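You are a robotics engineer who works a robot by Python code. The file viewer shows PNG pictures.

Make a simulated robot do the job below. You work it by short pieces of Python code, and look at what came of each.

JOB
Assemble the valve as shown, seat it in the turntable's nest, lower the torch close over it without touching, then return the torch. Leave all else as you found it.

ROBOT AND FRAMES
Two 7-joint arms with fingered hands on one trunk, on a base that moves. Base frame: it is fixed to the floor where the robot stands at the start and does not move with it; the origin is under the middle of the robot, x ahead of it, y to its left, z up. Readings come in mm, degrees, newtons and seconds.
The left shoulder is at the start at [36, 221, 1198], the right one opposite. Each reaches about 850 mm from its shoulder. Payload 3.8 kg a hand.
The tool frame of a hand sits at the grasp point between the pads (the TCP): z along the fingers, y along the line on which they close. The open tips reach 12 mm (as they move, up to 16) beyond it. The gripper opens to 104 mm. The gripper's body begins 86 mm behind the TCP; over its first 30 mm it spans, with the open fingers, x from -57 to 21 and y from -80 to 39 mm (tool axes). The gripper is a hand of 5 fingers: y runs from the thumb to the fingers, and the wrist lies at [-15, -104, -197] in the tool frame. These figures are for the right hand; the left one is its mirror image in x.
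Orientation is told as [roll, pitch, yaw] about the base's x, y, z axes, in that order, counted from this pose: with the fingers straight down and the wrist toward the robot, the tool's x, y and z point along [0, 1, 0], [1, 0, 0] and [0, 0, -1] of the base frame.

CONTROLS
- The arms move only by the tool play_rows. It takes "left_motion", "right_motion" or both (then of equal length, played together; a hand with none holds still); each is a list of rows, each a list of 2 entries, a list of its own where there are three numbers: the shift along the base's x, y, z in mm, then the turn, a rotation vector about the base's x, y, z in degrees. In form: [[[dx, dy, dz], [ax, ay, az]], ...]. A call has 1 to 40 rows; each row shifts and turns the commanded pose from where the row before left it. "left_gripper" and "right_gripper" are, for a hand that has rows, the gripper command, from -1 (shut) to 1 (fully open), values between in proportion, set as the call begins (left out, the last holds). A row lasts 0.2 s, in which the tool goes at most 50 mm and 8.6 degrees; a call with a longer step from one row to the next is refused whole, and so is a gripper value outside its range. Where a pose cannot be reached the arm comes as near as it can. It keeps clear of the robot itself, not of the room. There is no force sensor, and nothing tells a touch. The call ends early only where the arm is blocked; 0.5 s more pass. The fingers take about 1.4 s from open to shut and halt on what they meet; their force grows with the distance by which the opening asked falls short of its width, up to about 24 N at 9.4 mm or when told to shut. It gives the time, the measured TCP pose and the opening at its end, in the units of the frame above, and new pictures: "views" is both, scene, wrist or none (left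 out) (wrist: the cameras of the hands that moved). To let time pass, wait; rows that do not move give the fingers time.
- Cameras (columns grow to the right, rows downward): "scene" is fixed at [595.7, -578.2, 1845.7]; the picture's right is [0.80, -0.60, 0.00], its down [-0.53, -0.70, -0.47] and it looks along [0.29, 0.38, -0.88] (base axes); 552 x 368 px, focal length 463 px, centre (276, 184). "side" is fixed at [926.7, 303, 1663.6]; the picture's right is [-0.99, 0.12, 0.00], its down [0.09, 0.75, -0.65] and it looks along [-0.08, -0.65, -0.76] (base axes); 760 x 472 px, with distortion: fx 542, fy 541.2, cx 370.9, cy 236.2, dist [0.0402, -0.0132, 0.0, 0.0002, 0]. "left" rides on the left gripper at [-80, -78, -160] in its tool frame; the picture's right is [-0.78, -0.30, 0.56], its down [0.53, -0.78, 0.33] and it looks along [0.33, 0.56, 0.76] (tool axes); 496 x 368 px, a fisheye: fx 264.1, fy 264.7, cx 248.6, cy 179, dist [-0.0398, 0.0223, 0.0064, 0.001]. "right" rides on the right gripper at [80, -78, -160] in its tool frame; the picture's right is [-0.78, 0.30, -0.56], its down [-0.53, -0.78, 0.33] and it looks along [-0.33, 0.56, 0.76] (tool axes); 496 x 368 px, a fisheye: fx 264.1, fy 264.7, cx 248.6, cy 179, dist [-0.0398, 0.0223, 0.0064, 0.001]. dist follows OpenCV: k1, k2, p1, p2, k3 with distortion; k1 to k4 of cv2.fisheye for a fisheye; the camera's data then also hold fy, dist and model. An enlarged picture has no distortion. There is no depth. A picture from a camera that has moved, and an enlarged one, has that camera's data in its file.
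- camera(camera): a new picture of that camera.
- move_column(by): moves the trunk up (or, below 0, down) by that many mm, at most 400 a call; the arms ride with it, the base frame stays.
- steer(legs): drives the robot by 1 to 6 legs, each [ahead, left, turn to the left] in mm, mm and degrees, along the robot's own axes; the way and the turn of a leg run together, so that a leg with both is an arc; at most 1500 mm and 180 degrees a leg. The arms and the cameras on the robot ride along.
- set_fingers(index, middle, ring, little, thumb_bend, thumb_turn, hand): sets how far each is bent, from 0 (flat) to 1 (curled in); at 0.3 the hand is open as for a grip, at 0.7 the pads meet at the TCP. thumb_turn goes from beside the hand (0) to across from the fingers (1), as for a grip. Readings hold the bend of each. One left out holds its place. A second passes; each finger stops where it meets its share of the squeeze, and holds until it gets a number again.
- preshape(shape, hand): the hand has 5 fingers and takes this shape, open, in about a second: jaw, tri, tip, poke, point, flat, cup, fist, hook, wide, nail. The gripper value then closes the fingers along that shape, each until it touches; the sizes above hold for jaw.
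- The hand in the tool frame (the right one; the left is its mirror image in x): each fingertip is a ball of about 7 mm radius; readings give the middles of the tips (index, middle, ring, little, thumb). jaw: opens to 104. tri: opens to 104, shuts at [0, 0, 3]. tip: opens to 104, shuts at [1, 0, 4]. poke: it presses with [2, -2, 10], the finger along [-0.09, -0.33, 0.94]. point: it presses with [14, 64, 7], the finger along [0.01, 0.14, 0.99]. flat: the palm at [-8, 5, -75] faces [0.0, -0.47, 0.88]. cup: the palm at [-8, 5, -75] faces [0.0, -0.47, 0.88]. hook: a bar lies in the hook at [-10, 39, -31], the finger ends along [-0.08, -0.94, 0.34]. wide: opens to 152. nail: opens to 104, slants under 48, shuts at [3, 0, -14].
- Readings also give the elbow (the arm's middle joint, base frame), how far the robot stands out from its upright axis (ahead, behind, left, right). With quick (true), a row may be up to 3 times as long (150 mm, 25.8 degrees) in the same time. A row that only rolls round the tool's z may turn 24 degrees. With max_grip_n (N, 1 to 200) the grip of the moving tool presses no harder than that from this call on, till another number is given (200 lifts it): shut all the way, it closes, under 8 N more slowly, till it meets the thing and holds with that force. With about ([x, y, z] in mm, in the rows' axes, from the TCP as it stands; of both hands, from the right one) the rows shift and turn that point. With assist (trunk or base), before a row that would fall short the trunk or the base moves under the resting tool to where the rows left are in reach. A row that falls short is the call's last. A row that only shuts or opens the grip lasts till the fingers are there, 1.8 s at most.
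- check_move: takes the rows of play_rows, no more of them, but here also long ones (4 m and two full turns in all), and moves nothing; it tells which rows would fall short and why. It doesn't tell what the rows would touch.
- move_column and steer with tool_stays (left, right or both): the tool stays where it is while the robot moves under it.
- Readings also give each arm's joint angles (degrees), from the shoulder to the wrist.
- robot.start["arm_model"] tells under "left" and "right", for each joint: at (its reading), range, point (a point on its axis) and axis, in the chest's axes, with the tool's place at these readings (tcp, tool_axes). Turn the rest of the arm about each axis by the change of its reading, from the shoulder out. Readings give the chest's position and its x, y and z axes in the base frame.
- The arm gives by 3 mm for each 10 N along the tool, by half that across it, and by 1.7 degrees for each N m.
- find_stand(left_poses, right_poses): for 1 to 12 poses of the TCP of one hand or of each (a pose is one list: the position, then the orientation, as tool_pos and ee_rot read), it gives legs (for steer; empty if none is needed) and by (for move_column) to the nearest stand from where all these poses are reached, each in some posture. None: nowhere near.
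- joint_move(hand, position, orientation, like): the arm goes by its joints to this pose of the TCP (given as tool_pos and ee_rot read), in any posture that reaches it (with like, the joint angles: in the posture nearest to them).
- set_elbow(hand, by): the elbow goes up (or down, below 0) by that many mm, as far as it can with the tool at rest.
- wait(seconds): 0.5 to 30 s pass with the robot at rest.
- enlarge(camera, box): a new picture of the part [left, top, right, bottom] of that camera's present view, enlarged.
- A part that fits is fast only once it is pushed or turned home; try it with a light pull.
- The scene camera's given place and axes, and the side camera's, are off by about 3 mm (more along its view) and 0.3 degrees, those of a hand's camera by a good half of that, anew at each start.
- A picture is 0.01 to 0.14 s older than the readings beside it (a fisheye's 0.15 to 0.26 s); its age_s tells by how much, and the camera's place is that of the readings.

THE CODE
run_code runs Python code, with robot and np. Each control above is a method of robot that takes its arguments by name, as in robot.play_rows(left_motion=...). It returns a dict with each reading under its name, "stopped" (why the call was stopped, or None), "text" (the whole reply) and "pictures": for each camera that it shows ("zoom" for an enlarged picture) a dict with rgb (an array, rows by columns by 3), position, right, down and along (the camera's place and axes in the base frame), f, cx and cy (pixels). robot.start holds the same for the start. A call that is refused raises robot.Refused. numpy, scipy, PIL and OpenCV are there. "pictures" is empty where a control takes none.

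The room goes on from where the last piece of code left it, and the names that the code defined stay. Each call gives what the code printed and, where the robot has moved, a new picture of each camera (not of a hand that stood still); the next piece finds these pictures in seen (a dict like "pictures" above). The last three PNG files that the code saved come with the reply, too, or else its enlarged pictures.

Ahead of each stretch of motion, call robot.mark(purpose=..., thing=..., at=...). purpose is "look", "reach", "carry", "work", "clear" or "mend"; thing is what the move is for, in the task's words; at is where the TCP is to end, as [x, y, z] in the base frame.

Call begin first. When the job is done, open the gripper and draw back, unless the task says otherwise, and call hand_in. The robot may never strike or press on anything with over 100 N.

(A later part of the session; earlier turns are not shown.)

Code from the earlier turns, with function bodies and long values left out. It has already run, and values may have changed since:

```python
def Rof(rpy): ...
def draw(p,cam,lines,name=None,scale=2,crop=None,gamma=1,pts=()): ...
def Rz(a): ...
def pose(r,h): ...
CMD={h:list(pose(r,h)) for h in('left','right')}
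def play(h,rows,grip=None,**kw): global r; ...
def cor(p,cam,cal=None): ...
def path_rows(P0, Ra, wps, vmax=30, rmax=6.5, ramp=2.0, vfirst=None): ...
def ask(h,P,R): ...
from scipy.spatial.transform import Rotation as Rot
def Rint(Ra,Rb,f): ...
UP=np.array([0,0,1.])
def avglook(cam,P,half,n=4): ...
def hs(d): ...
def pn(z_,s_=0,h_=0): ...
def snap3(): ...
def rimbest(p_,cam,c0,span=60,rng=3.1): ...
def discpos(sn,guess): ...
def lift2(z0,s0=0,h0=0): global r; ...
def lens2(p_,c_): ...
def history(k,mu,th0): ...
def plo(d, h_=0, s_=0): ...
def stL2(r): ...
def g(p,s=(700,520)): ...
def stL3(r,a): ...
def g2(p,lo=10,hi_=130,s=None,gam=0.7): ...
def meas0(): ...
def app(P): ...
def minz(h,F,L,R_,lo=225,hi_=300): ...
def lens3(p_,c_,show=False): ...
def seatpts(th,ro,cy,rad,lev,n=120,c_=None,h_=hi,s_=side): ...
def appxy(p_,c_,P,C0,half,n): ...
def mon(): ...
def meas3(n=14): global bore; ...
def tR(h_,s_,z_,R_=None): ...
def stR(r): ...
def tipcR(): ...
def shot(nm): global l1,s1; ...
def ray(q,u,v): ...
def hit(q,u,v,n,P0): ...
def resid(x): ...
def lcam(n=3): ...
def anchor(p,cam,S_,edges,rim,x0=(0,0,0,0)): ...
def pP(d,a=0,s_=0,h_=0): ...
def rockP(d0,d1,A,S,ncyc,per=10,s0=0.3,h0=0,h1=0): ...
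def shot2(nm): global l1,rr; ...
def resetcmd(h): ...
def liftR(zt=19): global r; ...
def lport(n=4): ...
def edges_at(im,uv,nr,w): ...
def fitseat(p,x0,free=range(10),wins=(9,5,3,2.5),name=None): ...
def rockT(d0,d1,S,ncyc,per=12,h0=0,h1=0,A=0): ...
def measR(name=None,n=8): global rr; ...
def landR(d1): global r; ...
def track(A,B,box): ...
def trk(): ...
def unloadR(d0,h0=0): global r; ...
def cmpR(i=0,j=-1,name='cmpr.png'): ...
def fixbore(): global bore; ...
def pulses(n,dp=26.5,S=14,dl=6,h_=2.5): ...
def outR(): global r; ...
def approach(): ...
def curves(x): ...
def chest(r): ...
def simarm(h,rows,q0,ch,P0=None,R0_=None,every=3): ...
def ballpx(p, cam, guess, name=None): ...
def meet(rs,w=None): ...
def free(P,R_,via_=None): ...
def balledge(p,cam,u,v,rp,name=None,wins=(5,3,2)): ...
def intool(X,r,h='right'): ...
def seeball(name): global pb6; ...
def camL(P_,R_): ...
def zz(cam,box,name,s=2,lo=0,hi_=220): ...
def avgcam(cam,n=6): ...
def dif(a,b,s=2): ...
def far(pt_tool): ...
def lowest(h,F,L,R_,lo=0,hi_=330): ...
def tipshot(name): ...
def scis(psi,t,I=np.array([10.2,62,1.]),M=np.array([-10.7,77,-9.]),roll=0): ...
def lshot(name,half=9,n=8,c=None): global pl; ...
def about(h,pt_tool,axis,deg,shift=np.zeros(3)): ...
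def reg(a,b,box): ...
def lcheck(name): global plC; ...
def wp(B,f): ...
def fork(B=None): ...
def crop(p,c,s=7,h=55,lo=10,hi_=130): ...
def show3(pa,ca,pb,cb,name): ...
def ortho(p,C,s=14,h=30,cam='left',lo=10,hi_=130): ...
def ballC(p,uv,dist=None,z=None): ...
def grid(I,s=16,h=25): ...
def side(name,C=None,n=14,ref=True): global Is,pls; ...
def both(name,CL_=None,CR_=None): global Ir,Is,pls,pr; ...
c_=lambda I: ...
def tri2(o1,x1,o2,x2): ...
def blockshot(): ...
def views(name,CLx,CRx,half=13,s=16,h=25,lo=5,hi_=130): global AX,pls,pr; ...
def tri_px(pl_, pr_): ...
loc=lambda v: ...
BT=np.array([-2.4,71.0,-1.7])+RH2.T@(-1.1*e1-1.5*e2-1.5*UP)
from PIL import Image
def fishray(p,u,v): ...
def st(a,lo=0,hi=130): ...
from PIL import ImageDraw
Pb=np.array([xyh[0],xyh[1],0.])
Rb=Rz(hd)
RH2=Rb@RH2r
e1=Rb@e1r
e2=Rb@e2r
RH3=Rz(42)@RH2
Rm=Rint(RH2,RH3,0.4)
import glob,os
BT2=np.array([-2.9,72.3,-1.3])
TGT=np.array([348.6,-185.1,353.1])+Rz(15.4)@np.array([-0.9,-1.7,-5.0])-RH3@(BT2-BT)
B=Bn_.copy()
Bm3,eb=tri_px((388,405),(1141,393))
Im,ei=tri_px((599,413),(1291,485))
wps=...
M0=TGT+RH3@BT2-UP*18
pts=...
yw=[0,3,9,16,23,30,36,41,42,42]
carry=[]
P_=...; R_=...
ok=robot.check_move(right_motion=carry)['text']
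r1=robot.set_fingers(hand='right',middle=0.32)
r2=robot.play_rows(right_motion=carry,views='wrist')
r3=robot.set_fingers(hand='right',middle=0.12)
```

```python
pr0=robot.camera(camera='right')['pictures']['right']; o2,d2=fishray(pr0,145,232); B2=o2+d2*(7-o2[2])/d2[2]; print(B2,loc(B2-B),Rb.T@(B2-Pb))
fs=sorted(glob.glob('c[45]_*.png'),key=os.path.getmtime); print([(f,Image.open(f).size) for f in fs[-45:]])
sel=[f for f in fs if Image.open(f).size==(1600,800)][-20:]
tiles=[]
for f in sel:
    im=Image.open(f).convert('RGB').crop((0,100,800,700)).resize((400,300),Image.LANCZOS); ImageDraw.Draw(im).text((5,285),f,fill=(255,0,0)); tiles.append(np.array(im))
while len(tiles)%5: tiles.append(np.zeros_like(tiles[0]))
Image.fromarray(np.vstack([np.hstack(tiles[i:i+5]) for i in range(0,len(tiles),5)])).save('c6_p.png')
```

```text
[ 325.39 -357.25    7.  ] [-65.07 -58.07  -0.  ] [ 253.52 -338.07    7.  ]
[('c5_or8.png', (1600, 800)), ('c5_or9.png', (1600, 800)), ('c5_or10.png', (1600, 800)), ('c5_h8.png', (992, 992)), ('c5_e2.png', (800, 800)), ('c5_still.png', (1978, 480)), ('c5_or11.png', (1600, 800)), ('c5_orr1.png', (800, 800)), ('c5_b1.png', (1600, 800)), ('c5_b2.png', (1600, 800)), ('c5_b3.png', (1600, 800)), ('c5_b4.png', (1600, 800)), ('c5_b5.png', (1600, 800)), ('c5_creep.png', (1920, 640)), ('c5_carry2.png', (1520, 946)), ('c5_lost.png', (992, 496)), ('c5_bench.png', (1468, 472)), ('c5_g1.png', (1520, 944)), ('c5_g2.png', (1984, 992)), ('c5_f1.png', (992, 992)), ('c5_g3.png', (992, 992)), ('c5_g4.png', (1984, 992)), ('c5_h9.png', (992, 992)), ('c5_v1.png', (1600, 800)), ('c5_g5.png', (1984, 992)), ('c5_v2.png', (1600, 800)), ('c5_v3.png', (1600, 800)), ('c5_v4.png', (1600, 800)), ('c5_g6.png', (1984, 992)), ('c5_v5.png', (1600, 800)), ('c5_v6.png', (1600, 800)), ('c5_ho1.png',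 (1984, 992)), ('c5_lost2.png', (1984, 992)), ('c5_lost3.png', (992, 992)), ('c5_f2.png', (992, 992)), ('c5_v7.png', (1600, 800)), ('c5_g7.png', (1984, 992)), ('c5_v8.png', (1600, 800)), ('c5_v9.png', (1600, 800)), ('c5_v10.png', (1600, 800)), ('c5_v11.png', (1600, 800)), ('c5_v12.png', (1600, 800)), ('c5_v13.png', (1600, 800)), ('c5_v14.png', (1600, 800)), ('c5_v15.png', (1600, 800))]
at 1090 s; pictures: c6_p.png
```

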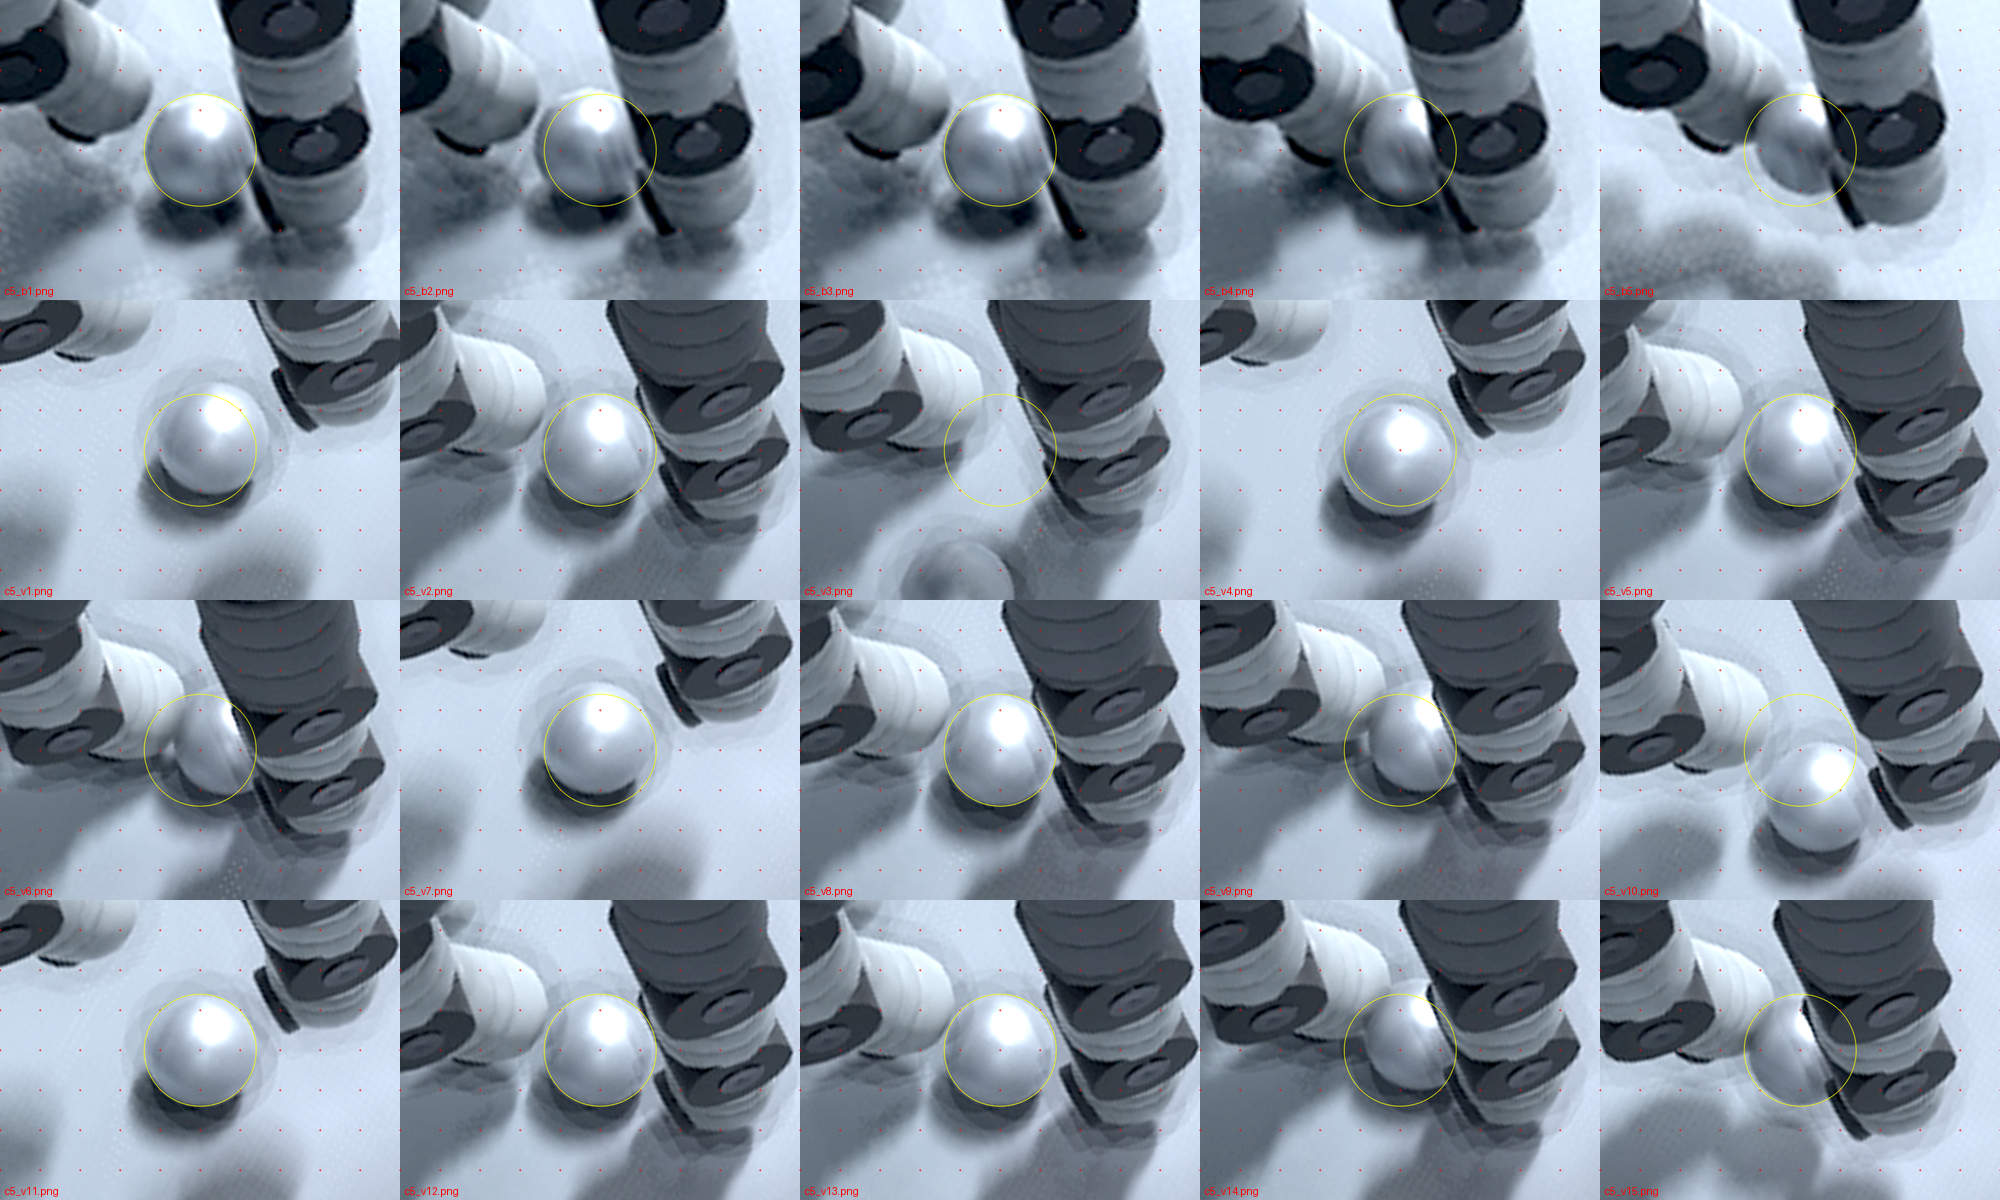

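View /workdir/runs/start0/c5_creep.png

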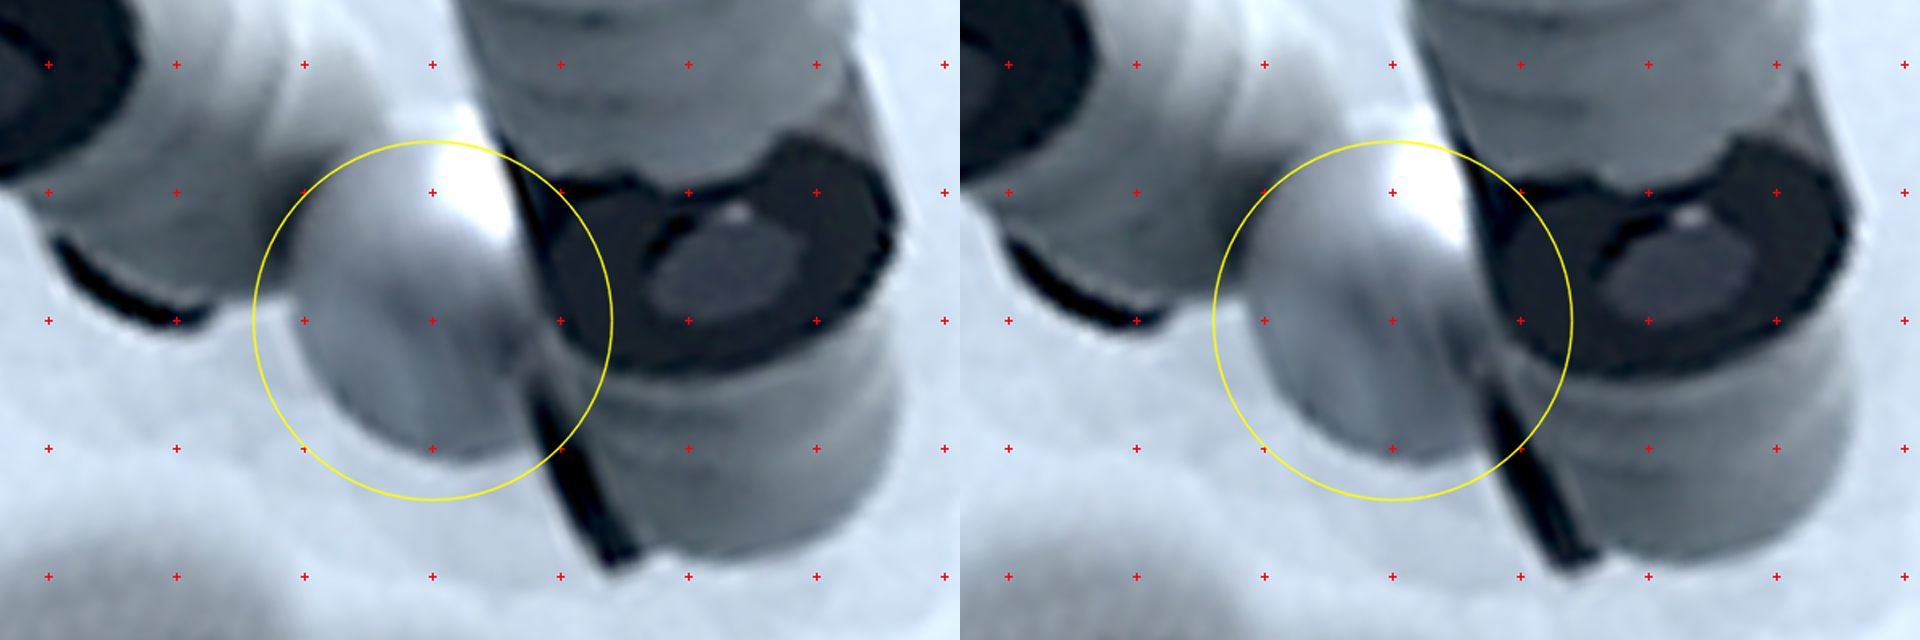

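View /workdir/runs/start0/c5_b5.png

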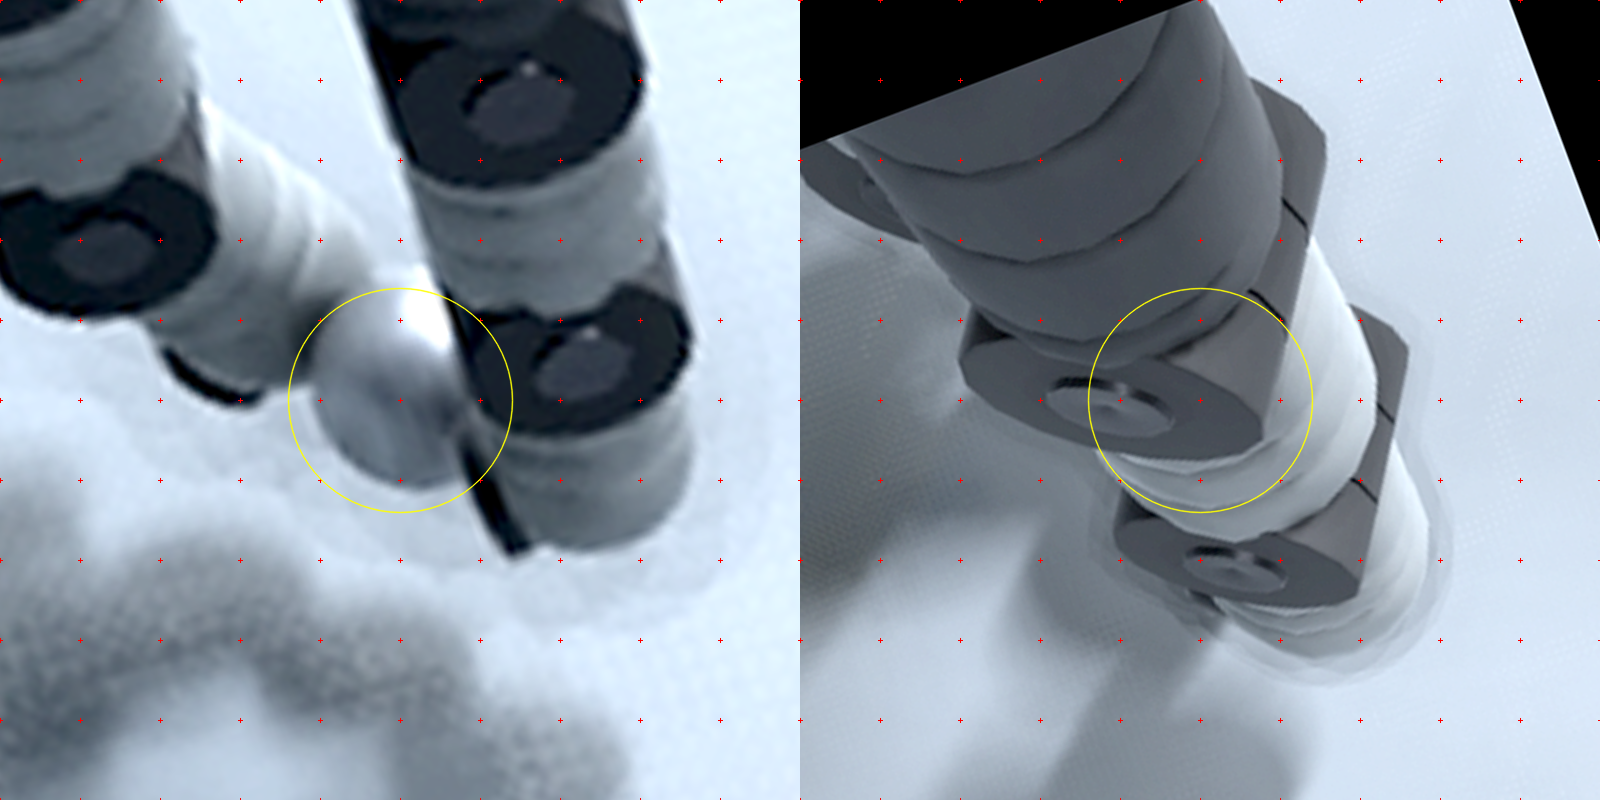

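View /workdir/runs/start0/c5_carry2.png

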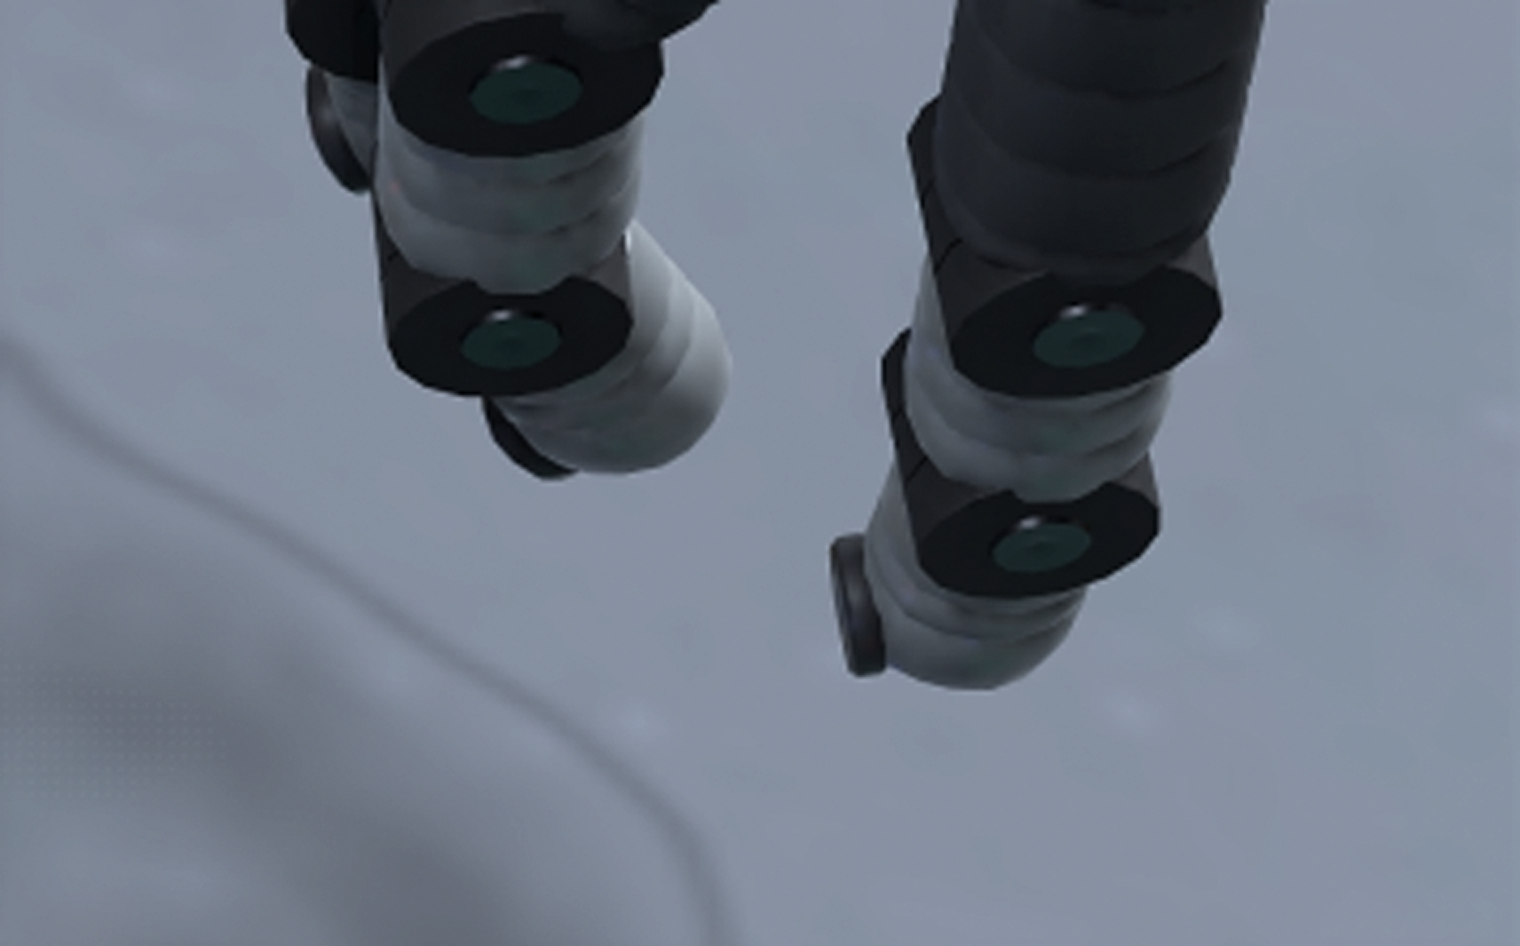

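```python
B=B2.copy()
pr_=avglook('right',B,30,4); pl_=avglook('left',B,30,4)
Image.fromarray(np.hstack([draw(pl_,'left',[],scale=1,pts=[B],gamma=.7),draw(pr_,'right',[],scale=1,pts=[B],gamma=.7)])).save('c6_q.png')
BW=np.array([2.0,63.5,1.0])
for yaw in (0,-15,-30,-45):
  for pit in (28,33,38):
    R_=Rb@Rof([-6,pit,yaw]); res=[]
    for dz in (-4,-10,-16):
        t=ask('right',B+UP*dz-R_@BW,R_); res.append('ok' if t.startswith('every') else t[t.find('(')+8:t.find('(')+60])
    print(yaw,pit,res)
```

```text
0 28 ['ok', 'the arm is stretched; short by 9.0 mm and 1.0 degree', 'the arm is stretched; short by 17.0 mm and 2.0 degre']
0 33 ['ok', 'the arm is stretched; short by 7.0 mm and 1.0 degree', 'the arm is stretched; short by 13.0 mm and 1.0 degre']
0 38 ['ok', 'the arm is stretched; short by 8.0 mm and 1.0 degree', 'the arm is stretched; short by 14.0 mm and 2.0 degre']
-15 28 ['ok', 'the arm is stretched; short by 6.0 mm and 1.0 degree', 'the arm is stretched; short by 12.0 mm and 2.0 degre']
-15 33 ['ok', 'the arm is stretched; short by 5.0 mm and 1.0 degree', 'the arm is stretched; short by 12.0 mm and 2.0 degre']
-15 38 ['ok', 'the arm is stretched; short by 8.0 mm and 1.0 degree', 'the arm is stretched; short by 15.0 mm and 2.0 degre']
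-30 28 ['ok', 'the arm is stretched; short by 5.0 mm and 1.0 degree', 'the arm is stretched; short by 12.0 mm and 2.0 degre']
-30 33 ['ok', 'the arm is stretched; short by 5.0 mm and 1.0 degree', 'the arm is stretched; short by 11.0 mm and 2.0 degre']
-30 38 ['ok', 'the arm is stretched; short by 8.0 mm and 2.0 degree', 'the arm is stretched; short by 14.0 mm and 3.0 degre']
-45 28 ['ok', 'the arm is stretched; short by 4.0 mm and 1.0 degree', 'the arm is stretched; short by 11.0 mm and 2.0 degre']
-45 33 ['ok', 'the arm is stretched; short by 4.0 mm and 1.0 degree', 'the arm is stretched; short by 10.0 mm and 2.0 degre']
-45 38 ['ok', 'the arm is stretched; short by 7.0 mm and 2.0 degree', 'the arm is stretched; short by 14.0 mm and 3.0 degre']
at 1090 s; pictures: scene, side, c6_q.png
```

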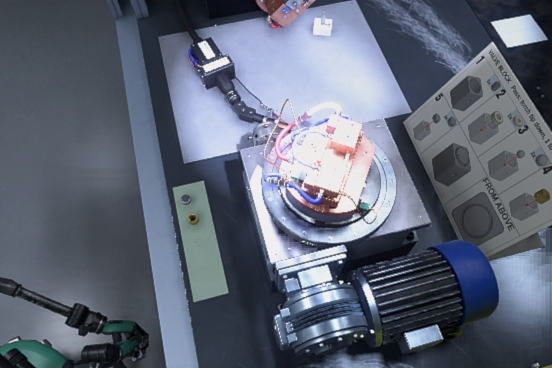

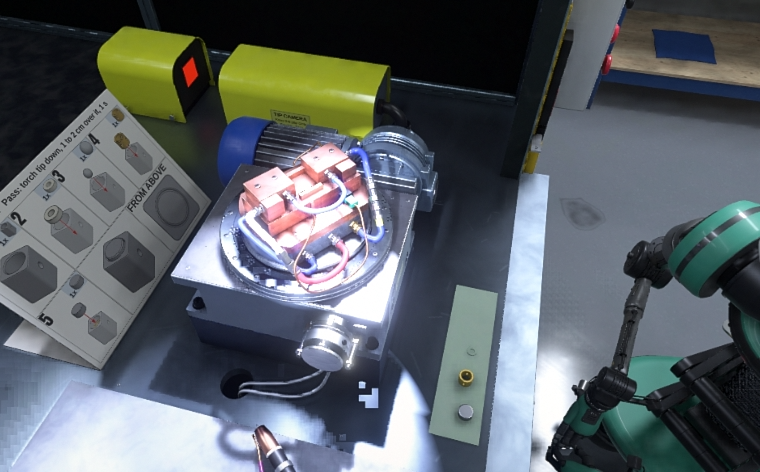

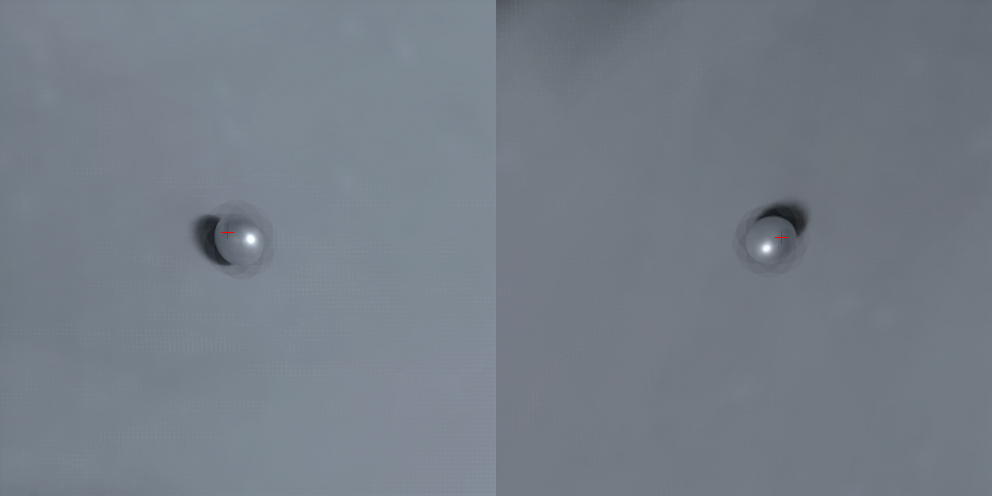

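```python
Bl=hit(cor(pl_,'left'),240,240,UP,np.array([0,0,7.])); Br=hit(cor(pr_,'right'),275,240,UP,np.array([0,0,7.])); print(Bl,Br)
B=(Bl+Br)/2
RW=Rb@Rof([-6,32,-30]); Rmw=Rint(RW,RH3,0.5)
Ph=B+UP*35-RW@BW
wps=[(TGT+Rb@np.array([-10,-48,14]),RH3),(B+Rb@np.array([62,42,0])+UP*205-Rmw@BW,Rmw),(Ph+UP*35+e1*5,RW),(Ph,RW)]
rows=path_rows(*CMD['right'],wps,36,7.5,2.5); print(len(rows),Ph)
t=robot.check_move(right_motion=rows)['text']; print(t[:400])
if t.startswith('every'):
    robot.mark(purpose='mend',thing='steel ball',at=[float(x) for x in Ph])
    r=play('right',rows,max_grip_n=200)
    r=robot.preshape(shape='point',hand='right'); print(r['clock'],r['right_bend'],r['right_fingertips'])
    r=robot.set_fingers(hand='right',middle=0.255); print(r['clock'],r['right_bend'],r['right_fingertips'])
```

```text
[ 322.19 -360.06    7.  ] [ 322.55 -358.23    7.  ]
16 [ 269.85 -350.38   76.67]
every row is in reach
right fingertips at the last pose, as now bent (base frame): [[323.0, -353.0, 41.0], [339.0, -374.0, 35.0], [345.0, -391.0, 48.0], [349.0, -408.0, 71.0], [222.0, -355.0, 107.0]]
t 1093.2 stop None | cmd [ 269.85 -350.38   76.67] [ -6.   32.  -11.5] | read [ 271.1 -349.8   74.8] [-5.9, 32.3, -11.5] gap 104.6
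 tips [[6.4, 66.5, 0.5], [-12.1, 88.7, -4.7], [-28.2, 84.2, -17.4], [-46.0, 77.5, -38.0], [-16.2, -51.0, 0.3]] q [9.9, 12.0, -2.8, 52.4, 7.1, -29.6, 27.6]
1094.8 [0.26, 0.97, 0.98, 0.96, 0.98, 0.57] [[14.1, 66.3, -1.0], [-11.2, -8.3, -53.3], [-25.0, -9.9, -59.5], [-37.2, -10.1, -60.4], [19.5, 32.9, -26.8]]
1096.1 [0.29, 0.81, 1.0, 0.99, 0.99, 0.86] [[13.9, 61.8, -0.1], [-9.6, 3.5, -26.6], [-25.0, -10.5, -62.6], [-36.8, -10.9, -65.4], [18.0, 31.7, -25.4]]
at 1096 s; pictures: scene, right, side
```

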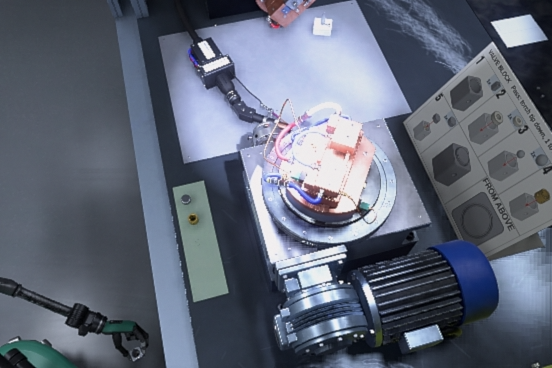

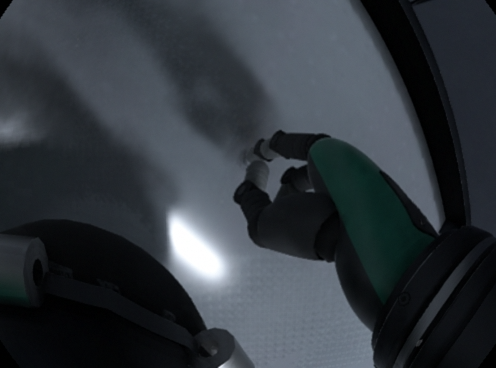

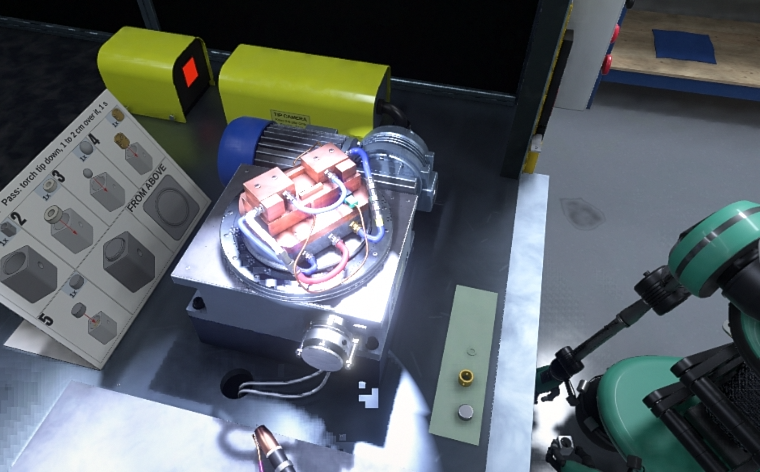

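```python
r=robot.wait(seconds=3.0); print(r['clock'],r['right_bend'],r['right_fingertips'])
e1o,e2o=e1.copy(),e2.copy()
e1=Rb@Rz(-30)@np.array([1.,0,0]); e2=Rb@Rz(-30)@np.array([0,1.,0])
PRn,RRn=pose(r,'right'); Cm=PRn+RRn@BW
views('c6_r.png',(Cm+B)/2,(Cm+B)/2,half=24,s=12,h=33)
```

```text
1099.1 [0.29, 0.25, 1.0, 0.99, 0.92, 0.94] [[13.9, 61.8, -0.1], [-10.7, 67.6, 3.5], [-25.0, -10.5, -62.6], [-36.7, -10.3, -66.2], [18.0, 29.4, -25.8]]
left v,x,y [ 0.14 -0.6  -0.78] [-0.97 -0.23  0.  ] [-0.18  0.76 -0.62] 518 | right [ 0.16 -0.4  -0.9 ] [-0.93 -0.37  0.  ] [-0.33  0.84 -0.43] 243
at 1099 s; pictures: scene, side, c6_r.png
```

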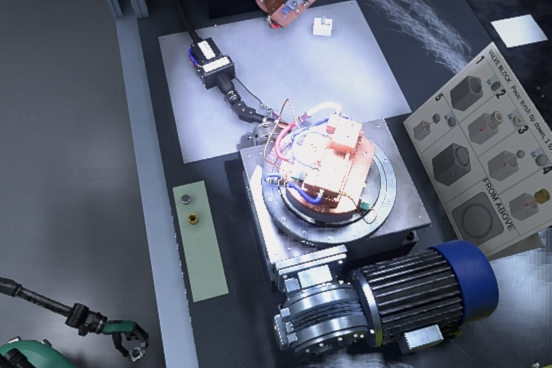

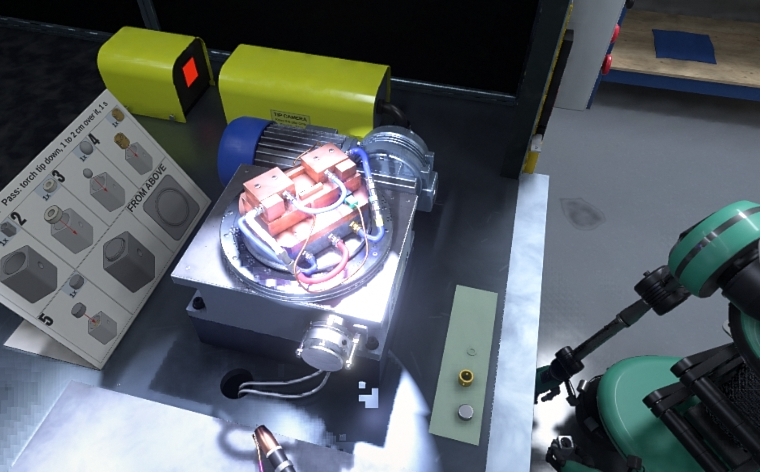

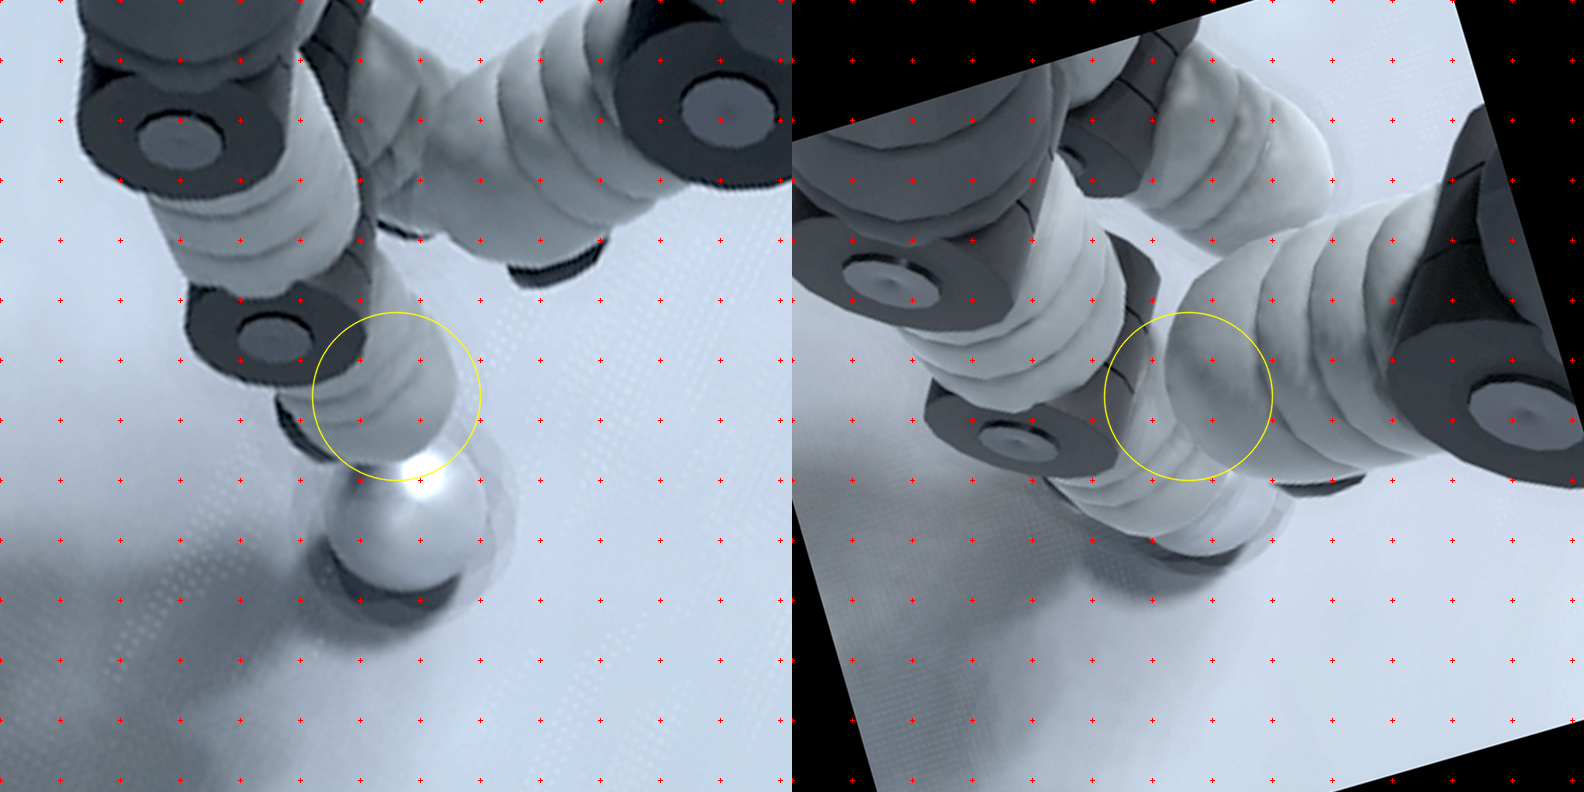

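```python
r=robot.set_fingers(hand='right',thumb_bend=0.66); print(r['clock'],r['right_bend'],r['right_fingertips'])
r=robot.set_fingers(hand='right',middle=0.28); print(r['clock'],r['right_bend'],r['right_fingertips'])
r=robot.wait(seconds=0.5); print(r['clock'],r['right_bend'],r['right_fingertips'])
PRn,RRn=pose(r,'right'); Cm=PRn+RRn@BW
views('c6_s.png',(Cm*0.65+B*0.35),(Cm*0.65+B*0.35),half=26,s=12,h=33)
```

```text
1100.0 [0.29, 0.25, 1.0, 0.99, 0.67, 0.9] [[13.9, 61.8, -0.1], [-11.6, 68.3, 3.0], [-25.0, -10.5, -62.6], [-36.7, -10.3, -66.2], [20.6, -14.4, 1.6]]
1100.9 [0.29, 0.28, 1.0, 0.99, 0.44, 0.9] [[13.9, 61.8, -0.1], [-11.3, 62.9, 4.8], [-25.0, -10.5, -62.6], [-36.7, -10.3, -66.2], [20.6, -14.7, 2.6]]
1101.4 [0.29, 0.28, 1.0, 0.99, 0.44, 0.9] [[13.9, 61.8, -0.1], [-11.3, 62.9, 4.8], [-25.0, -10.5, -62.6], [-36.7, -10.3, -66.2], [20.6, -14.7, 2.6]]
left v,x,y [ 0.14 -0.61 -0.78] [-0.97 -0.23  0.  ] [-0.18  0.76 -0.63] 514 | right [ 0.16 -0.4  -0.9 ] [-0.93 -0.37  0.  ] [-0.33  0.84 -0.43] 239
at 1101 s; pictures: scene, right, side, c6_s.png
```

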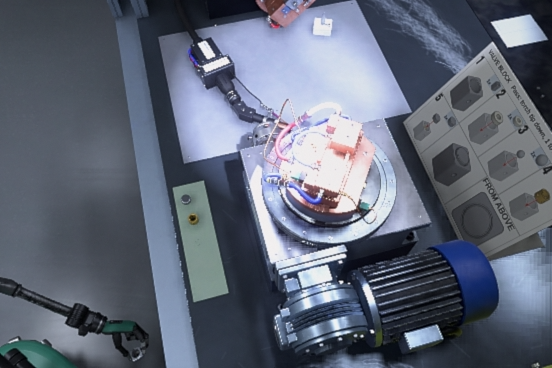

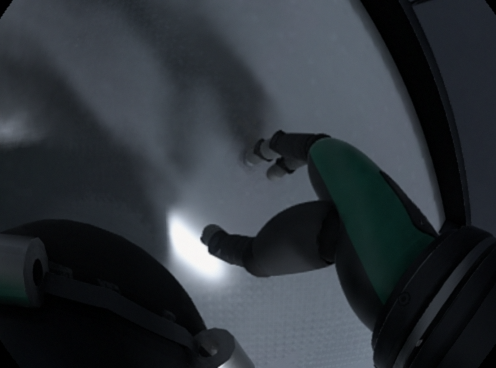

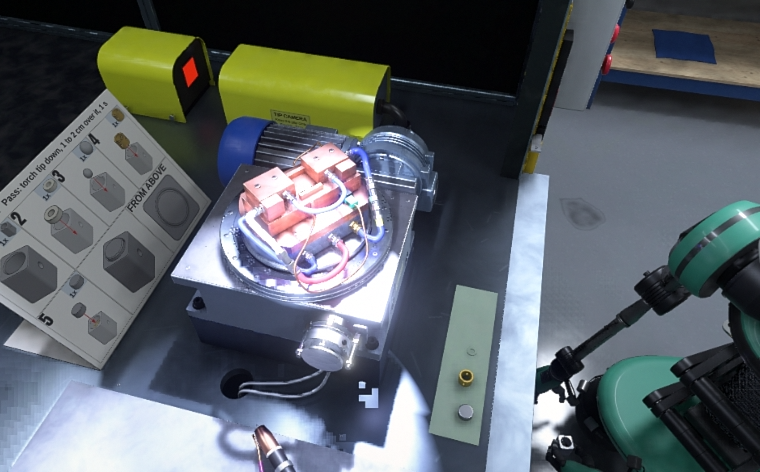

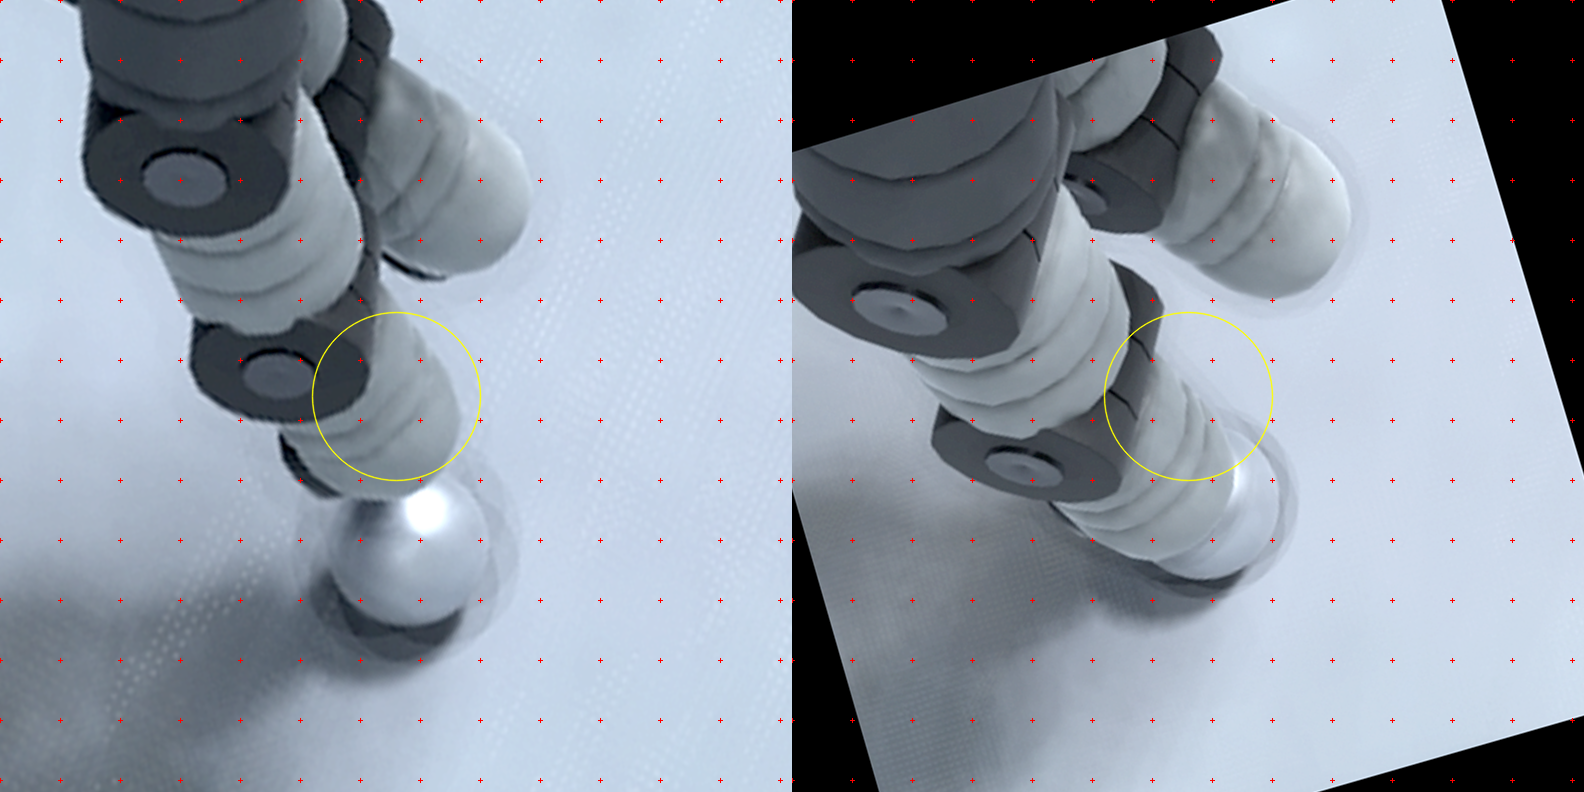

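```python
Im,ei=tri_px((380,417),(1146,471)); Mm,em=tri_px((450,193),(1270,215)); Bm,eb=tri_px((409,546),(1205,505))
print(Im,ei,Mm,em,Bm,eb); print('mid-index',loc(Mm-Im),np.linalg.norm(Mm-Im),'midpoint-ball',loc((Mm+Im)/2-Bm))
ft=np.array(r['right_fingertips']); Ir,Mr=PRn+RRn@ft[0],PRn+RRn@ft[1]; print('model',Ir,Mr,loc(Mr-Ir),loc((Mr+Ir)/2-B))
# left view only, heights taken from the model
def lz(px,z):
    s,h=AX['s'],AX['h']; a=AX['CL']+(px[0]/s-h)*AX['xl']+(px[1]/s-h)*AX['yl']; o=AX['ol']; return o+(a-o)*(z-o[2])/(a[2]-o[2])
def rz(px,z):
    s,h=AX['s'],AX['h']; a=AX['CR']+((px[0]-2*h*s)/s-h)*AX['xr']+(px[1]/s-h)*AX['yr']; o=AX['orr']; return o+(a-o)*(z-o[2])/(a[2]-o[2])
for f,pi,pm,pb_ in((lz,(380,417),(450,193),(409,546)),(rz,(1146,471),(1270,215),(1205,505))):
    a,b,c=f(pi,Ir[2]),f(pm,Mr[2]),f(pb_,7); print(a,b,c,loc(b-a),loc((a+b)/2-c))
```

```text
[ 324.1  -345.11   42.95] 0.020381835043202748 [ 318.77 -369.61   42.01] 0.6725105038947131 [ 321.78 -357.5     9.65] 0.6319111040223357
mid-index [ -0.34 -25.07  -0.94] 25.089097881364705 midpoint-ball [-0.36  0.06 32.83]
model [ 324.61 -346.53   41.14] [ 319.23 -371.53   38.62] [ -0.29 -25.57  -2.52] [-0.46  0.03 32.88]
[ 324.16 -346.55   41.14] [ 319.14 -372.62   38.62] [ 322.14 -359.59    7.  ] [  0.28 -26.54  -2.52] [-0.48 -0.09 32.88]
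[ 324.26 -345.91   41.14] [ 318.66 -371.42   38.62] [ 321.65 -358.57    7.  ] [ -0.4  -26.12  -2.52] [-0.17 -0.13 32.88]
at 1101 s; pictures: none, as the robot has not moved
```

```python
BW=(ft[0]+ft[1])/2; B=np.array([321.9,-359.0,7.])
RW2=Rot.from_rotvec(np.radians(-3.5)*e1).as_matrix()@RW
Pm=CMD['right'][0]+RW@BW+0.35*e1
r=play('right',path_rows(*CMD['right'],[(Pm-UP*25.9-RW2@BW,RW2)],7,3,2))
views('c6_t.png',B+UP*3,B+UP*3,half=18)
```

```text
t 1103.3 stop None | cmd [ 270.62 -348.35   50.77] [-10.13  31.93 -13.68] | read [ 271.7 -347.6   50.2] [-10.0, 32.3, -14.0] gap 63.1
 tips [[13.9, 61.8, -0.1], [-11.3, 62.9, 4.8], [-25.0, -10.5, -62.6], [-36.7, -10.3, -66.2], [20.6, -14.7, 2.6]] q [18.7, 8.6, -1.5, 37.1, -3.6, -25.1, 33.2]
left v,x,y [ 0.14 -0.59 -0.79] [-0.97 -0.22  0.  ] [-0.18  0.77 -0.61] 529 | right [ 0.16 -0.48 -0.86] [-0.95 -0.31  0.  ] [-0.27  0.82 -0.5 ] 233
at 1103 s; pictures: scene, right, side, c6_t.png
```

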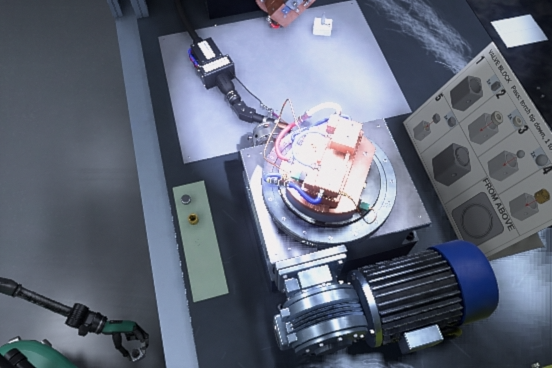

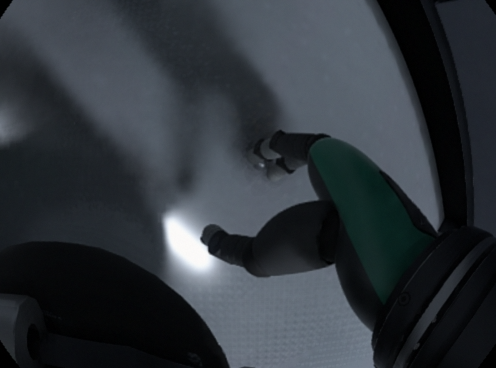

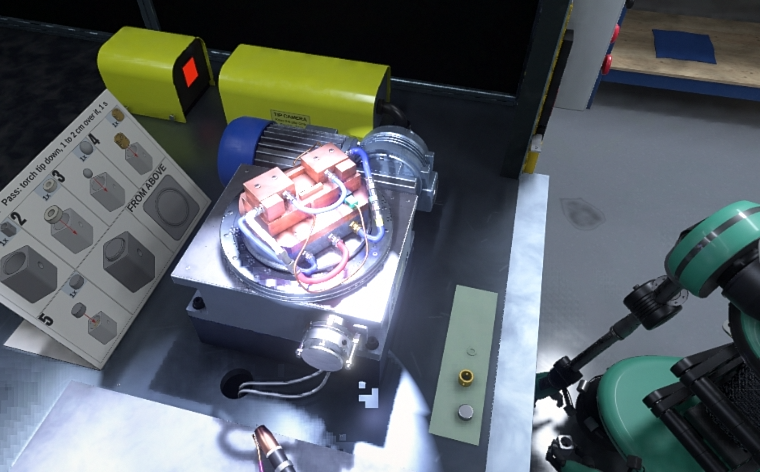

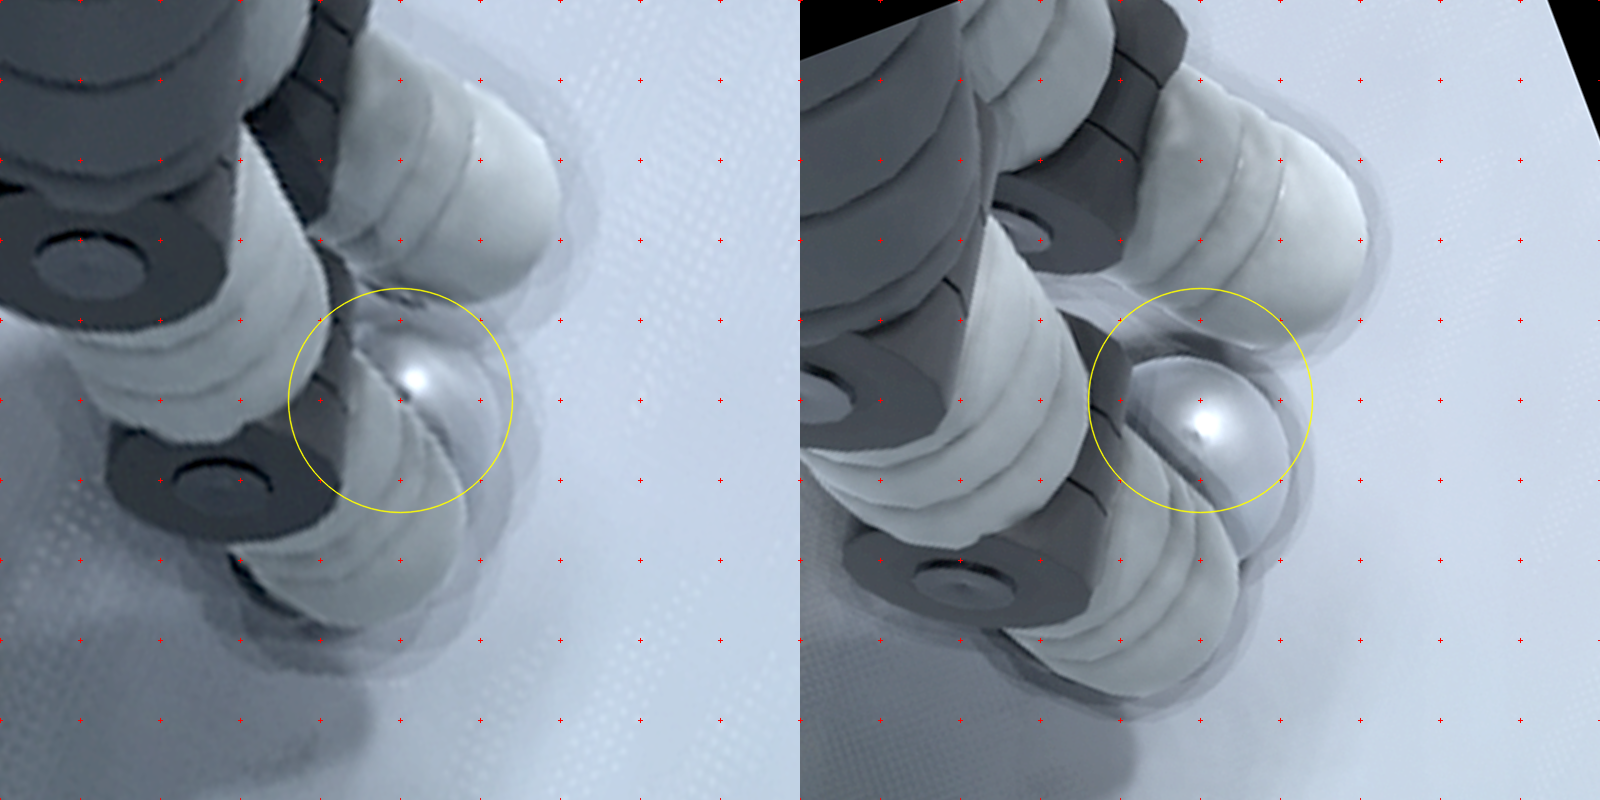

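```python
rows=path_rows(*CMD['right'],[(CMD['right'][0]+0.4*e1-8.3*UP,None)],2,3,1.5)
t=robot.check_move(right_motion=rows)['text']; print(t[:200])
r=play('right',rows)
views('c6_u.png',B,B,half=18)
```

```text
every row is in reach
right fingertips at the last pose, as now bent (base frame): [[325.0, -346.0, 7.0], [320.0, -371.0, 7.0], [294.0, -366.0, 102.0], [294.0, -378.0, 108.0], [260.0, -324.0, 44.0]]
t 1105.0 stop None | cmd [ 271.01 -348.43   42.47] [-10.13  31.93 -13.68] | read [ 272.7 -348.    42.2] [-10.0, 31.8, -14.0] gap 62.2
 tips [[14.9, 62.1, 0.1], [-10.7, 62.1, 3.0], [-25.0, -10.5, -62.6], [-36.7, -10.3, -66.2], [20.6, -14.7, 2.6]] q [22.0, 8.3, -1.5, 30.5, -4.8, -21.5, 34.0]
left v,x,y [ 0.14 -0.59 -0.8 ] [-0.97 -0.22  0.  ] [-0.18  0.78 -0.61] 531 | right [ 0.16 -0.47 -0.87] [-0.95 -0.32  0.  ] [-0.28  0.82 -0.5 ] 229
at 1105 s; pictures: scene, right, side, c6_u.png
```

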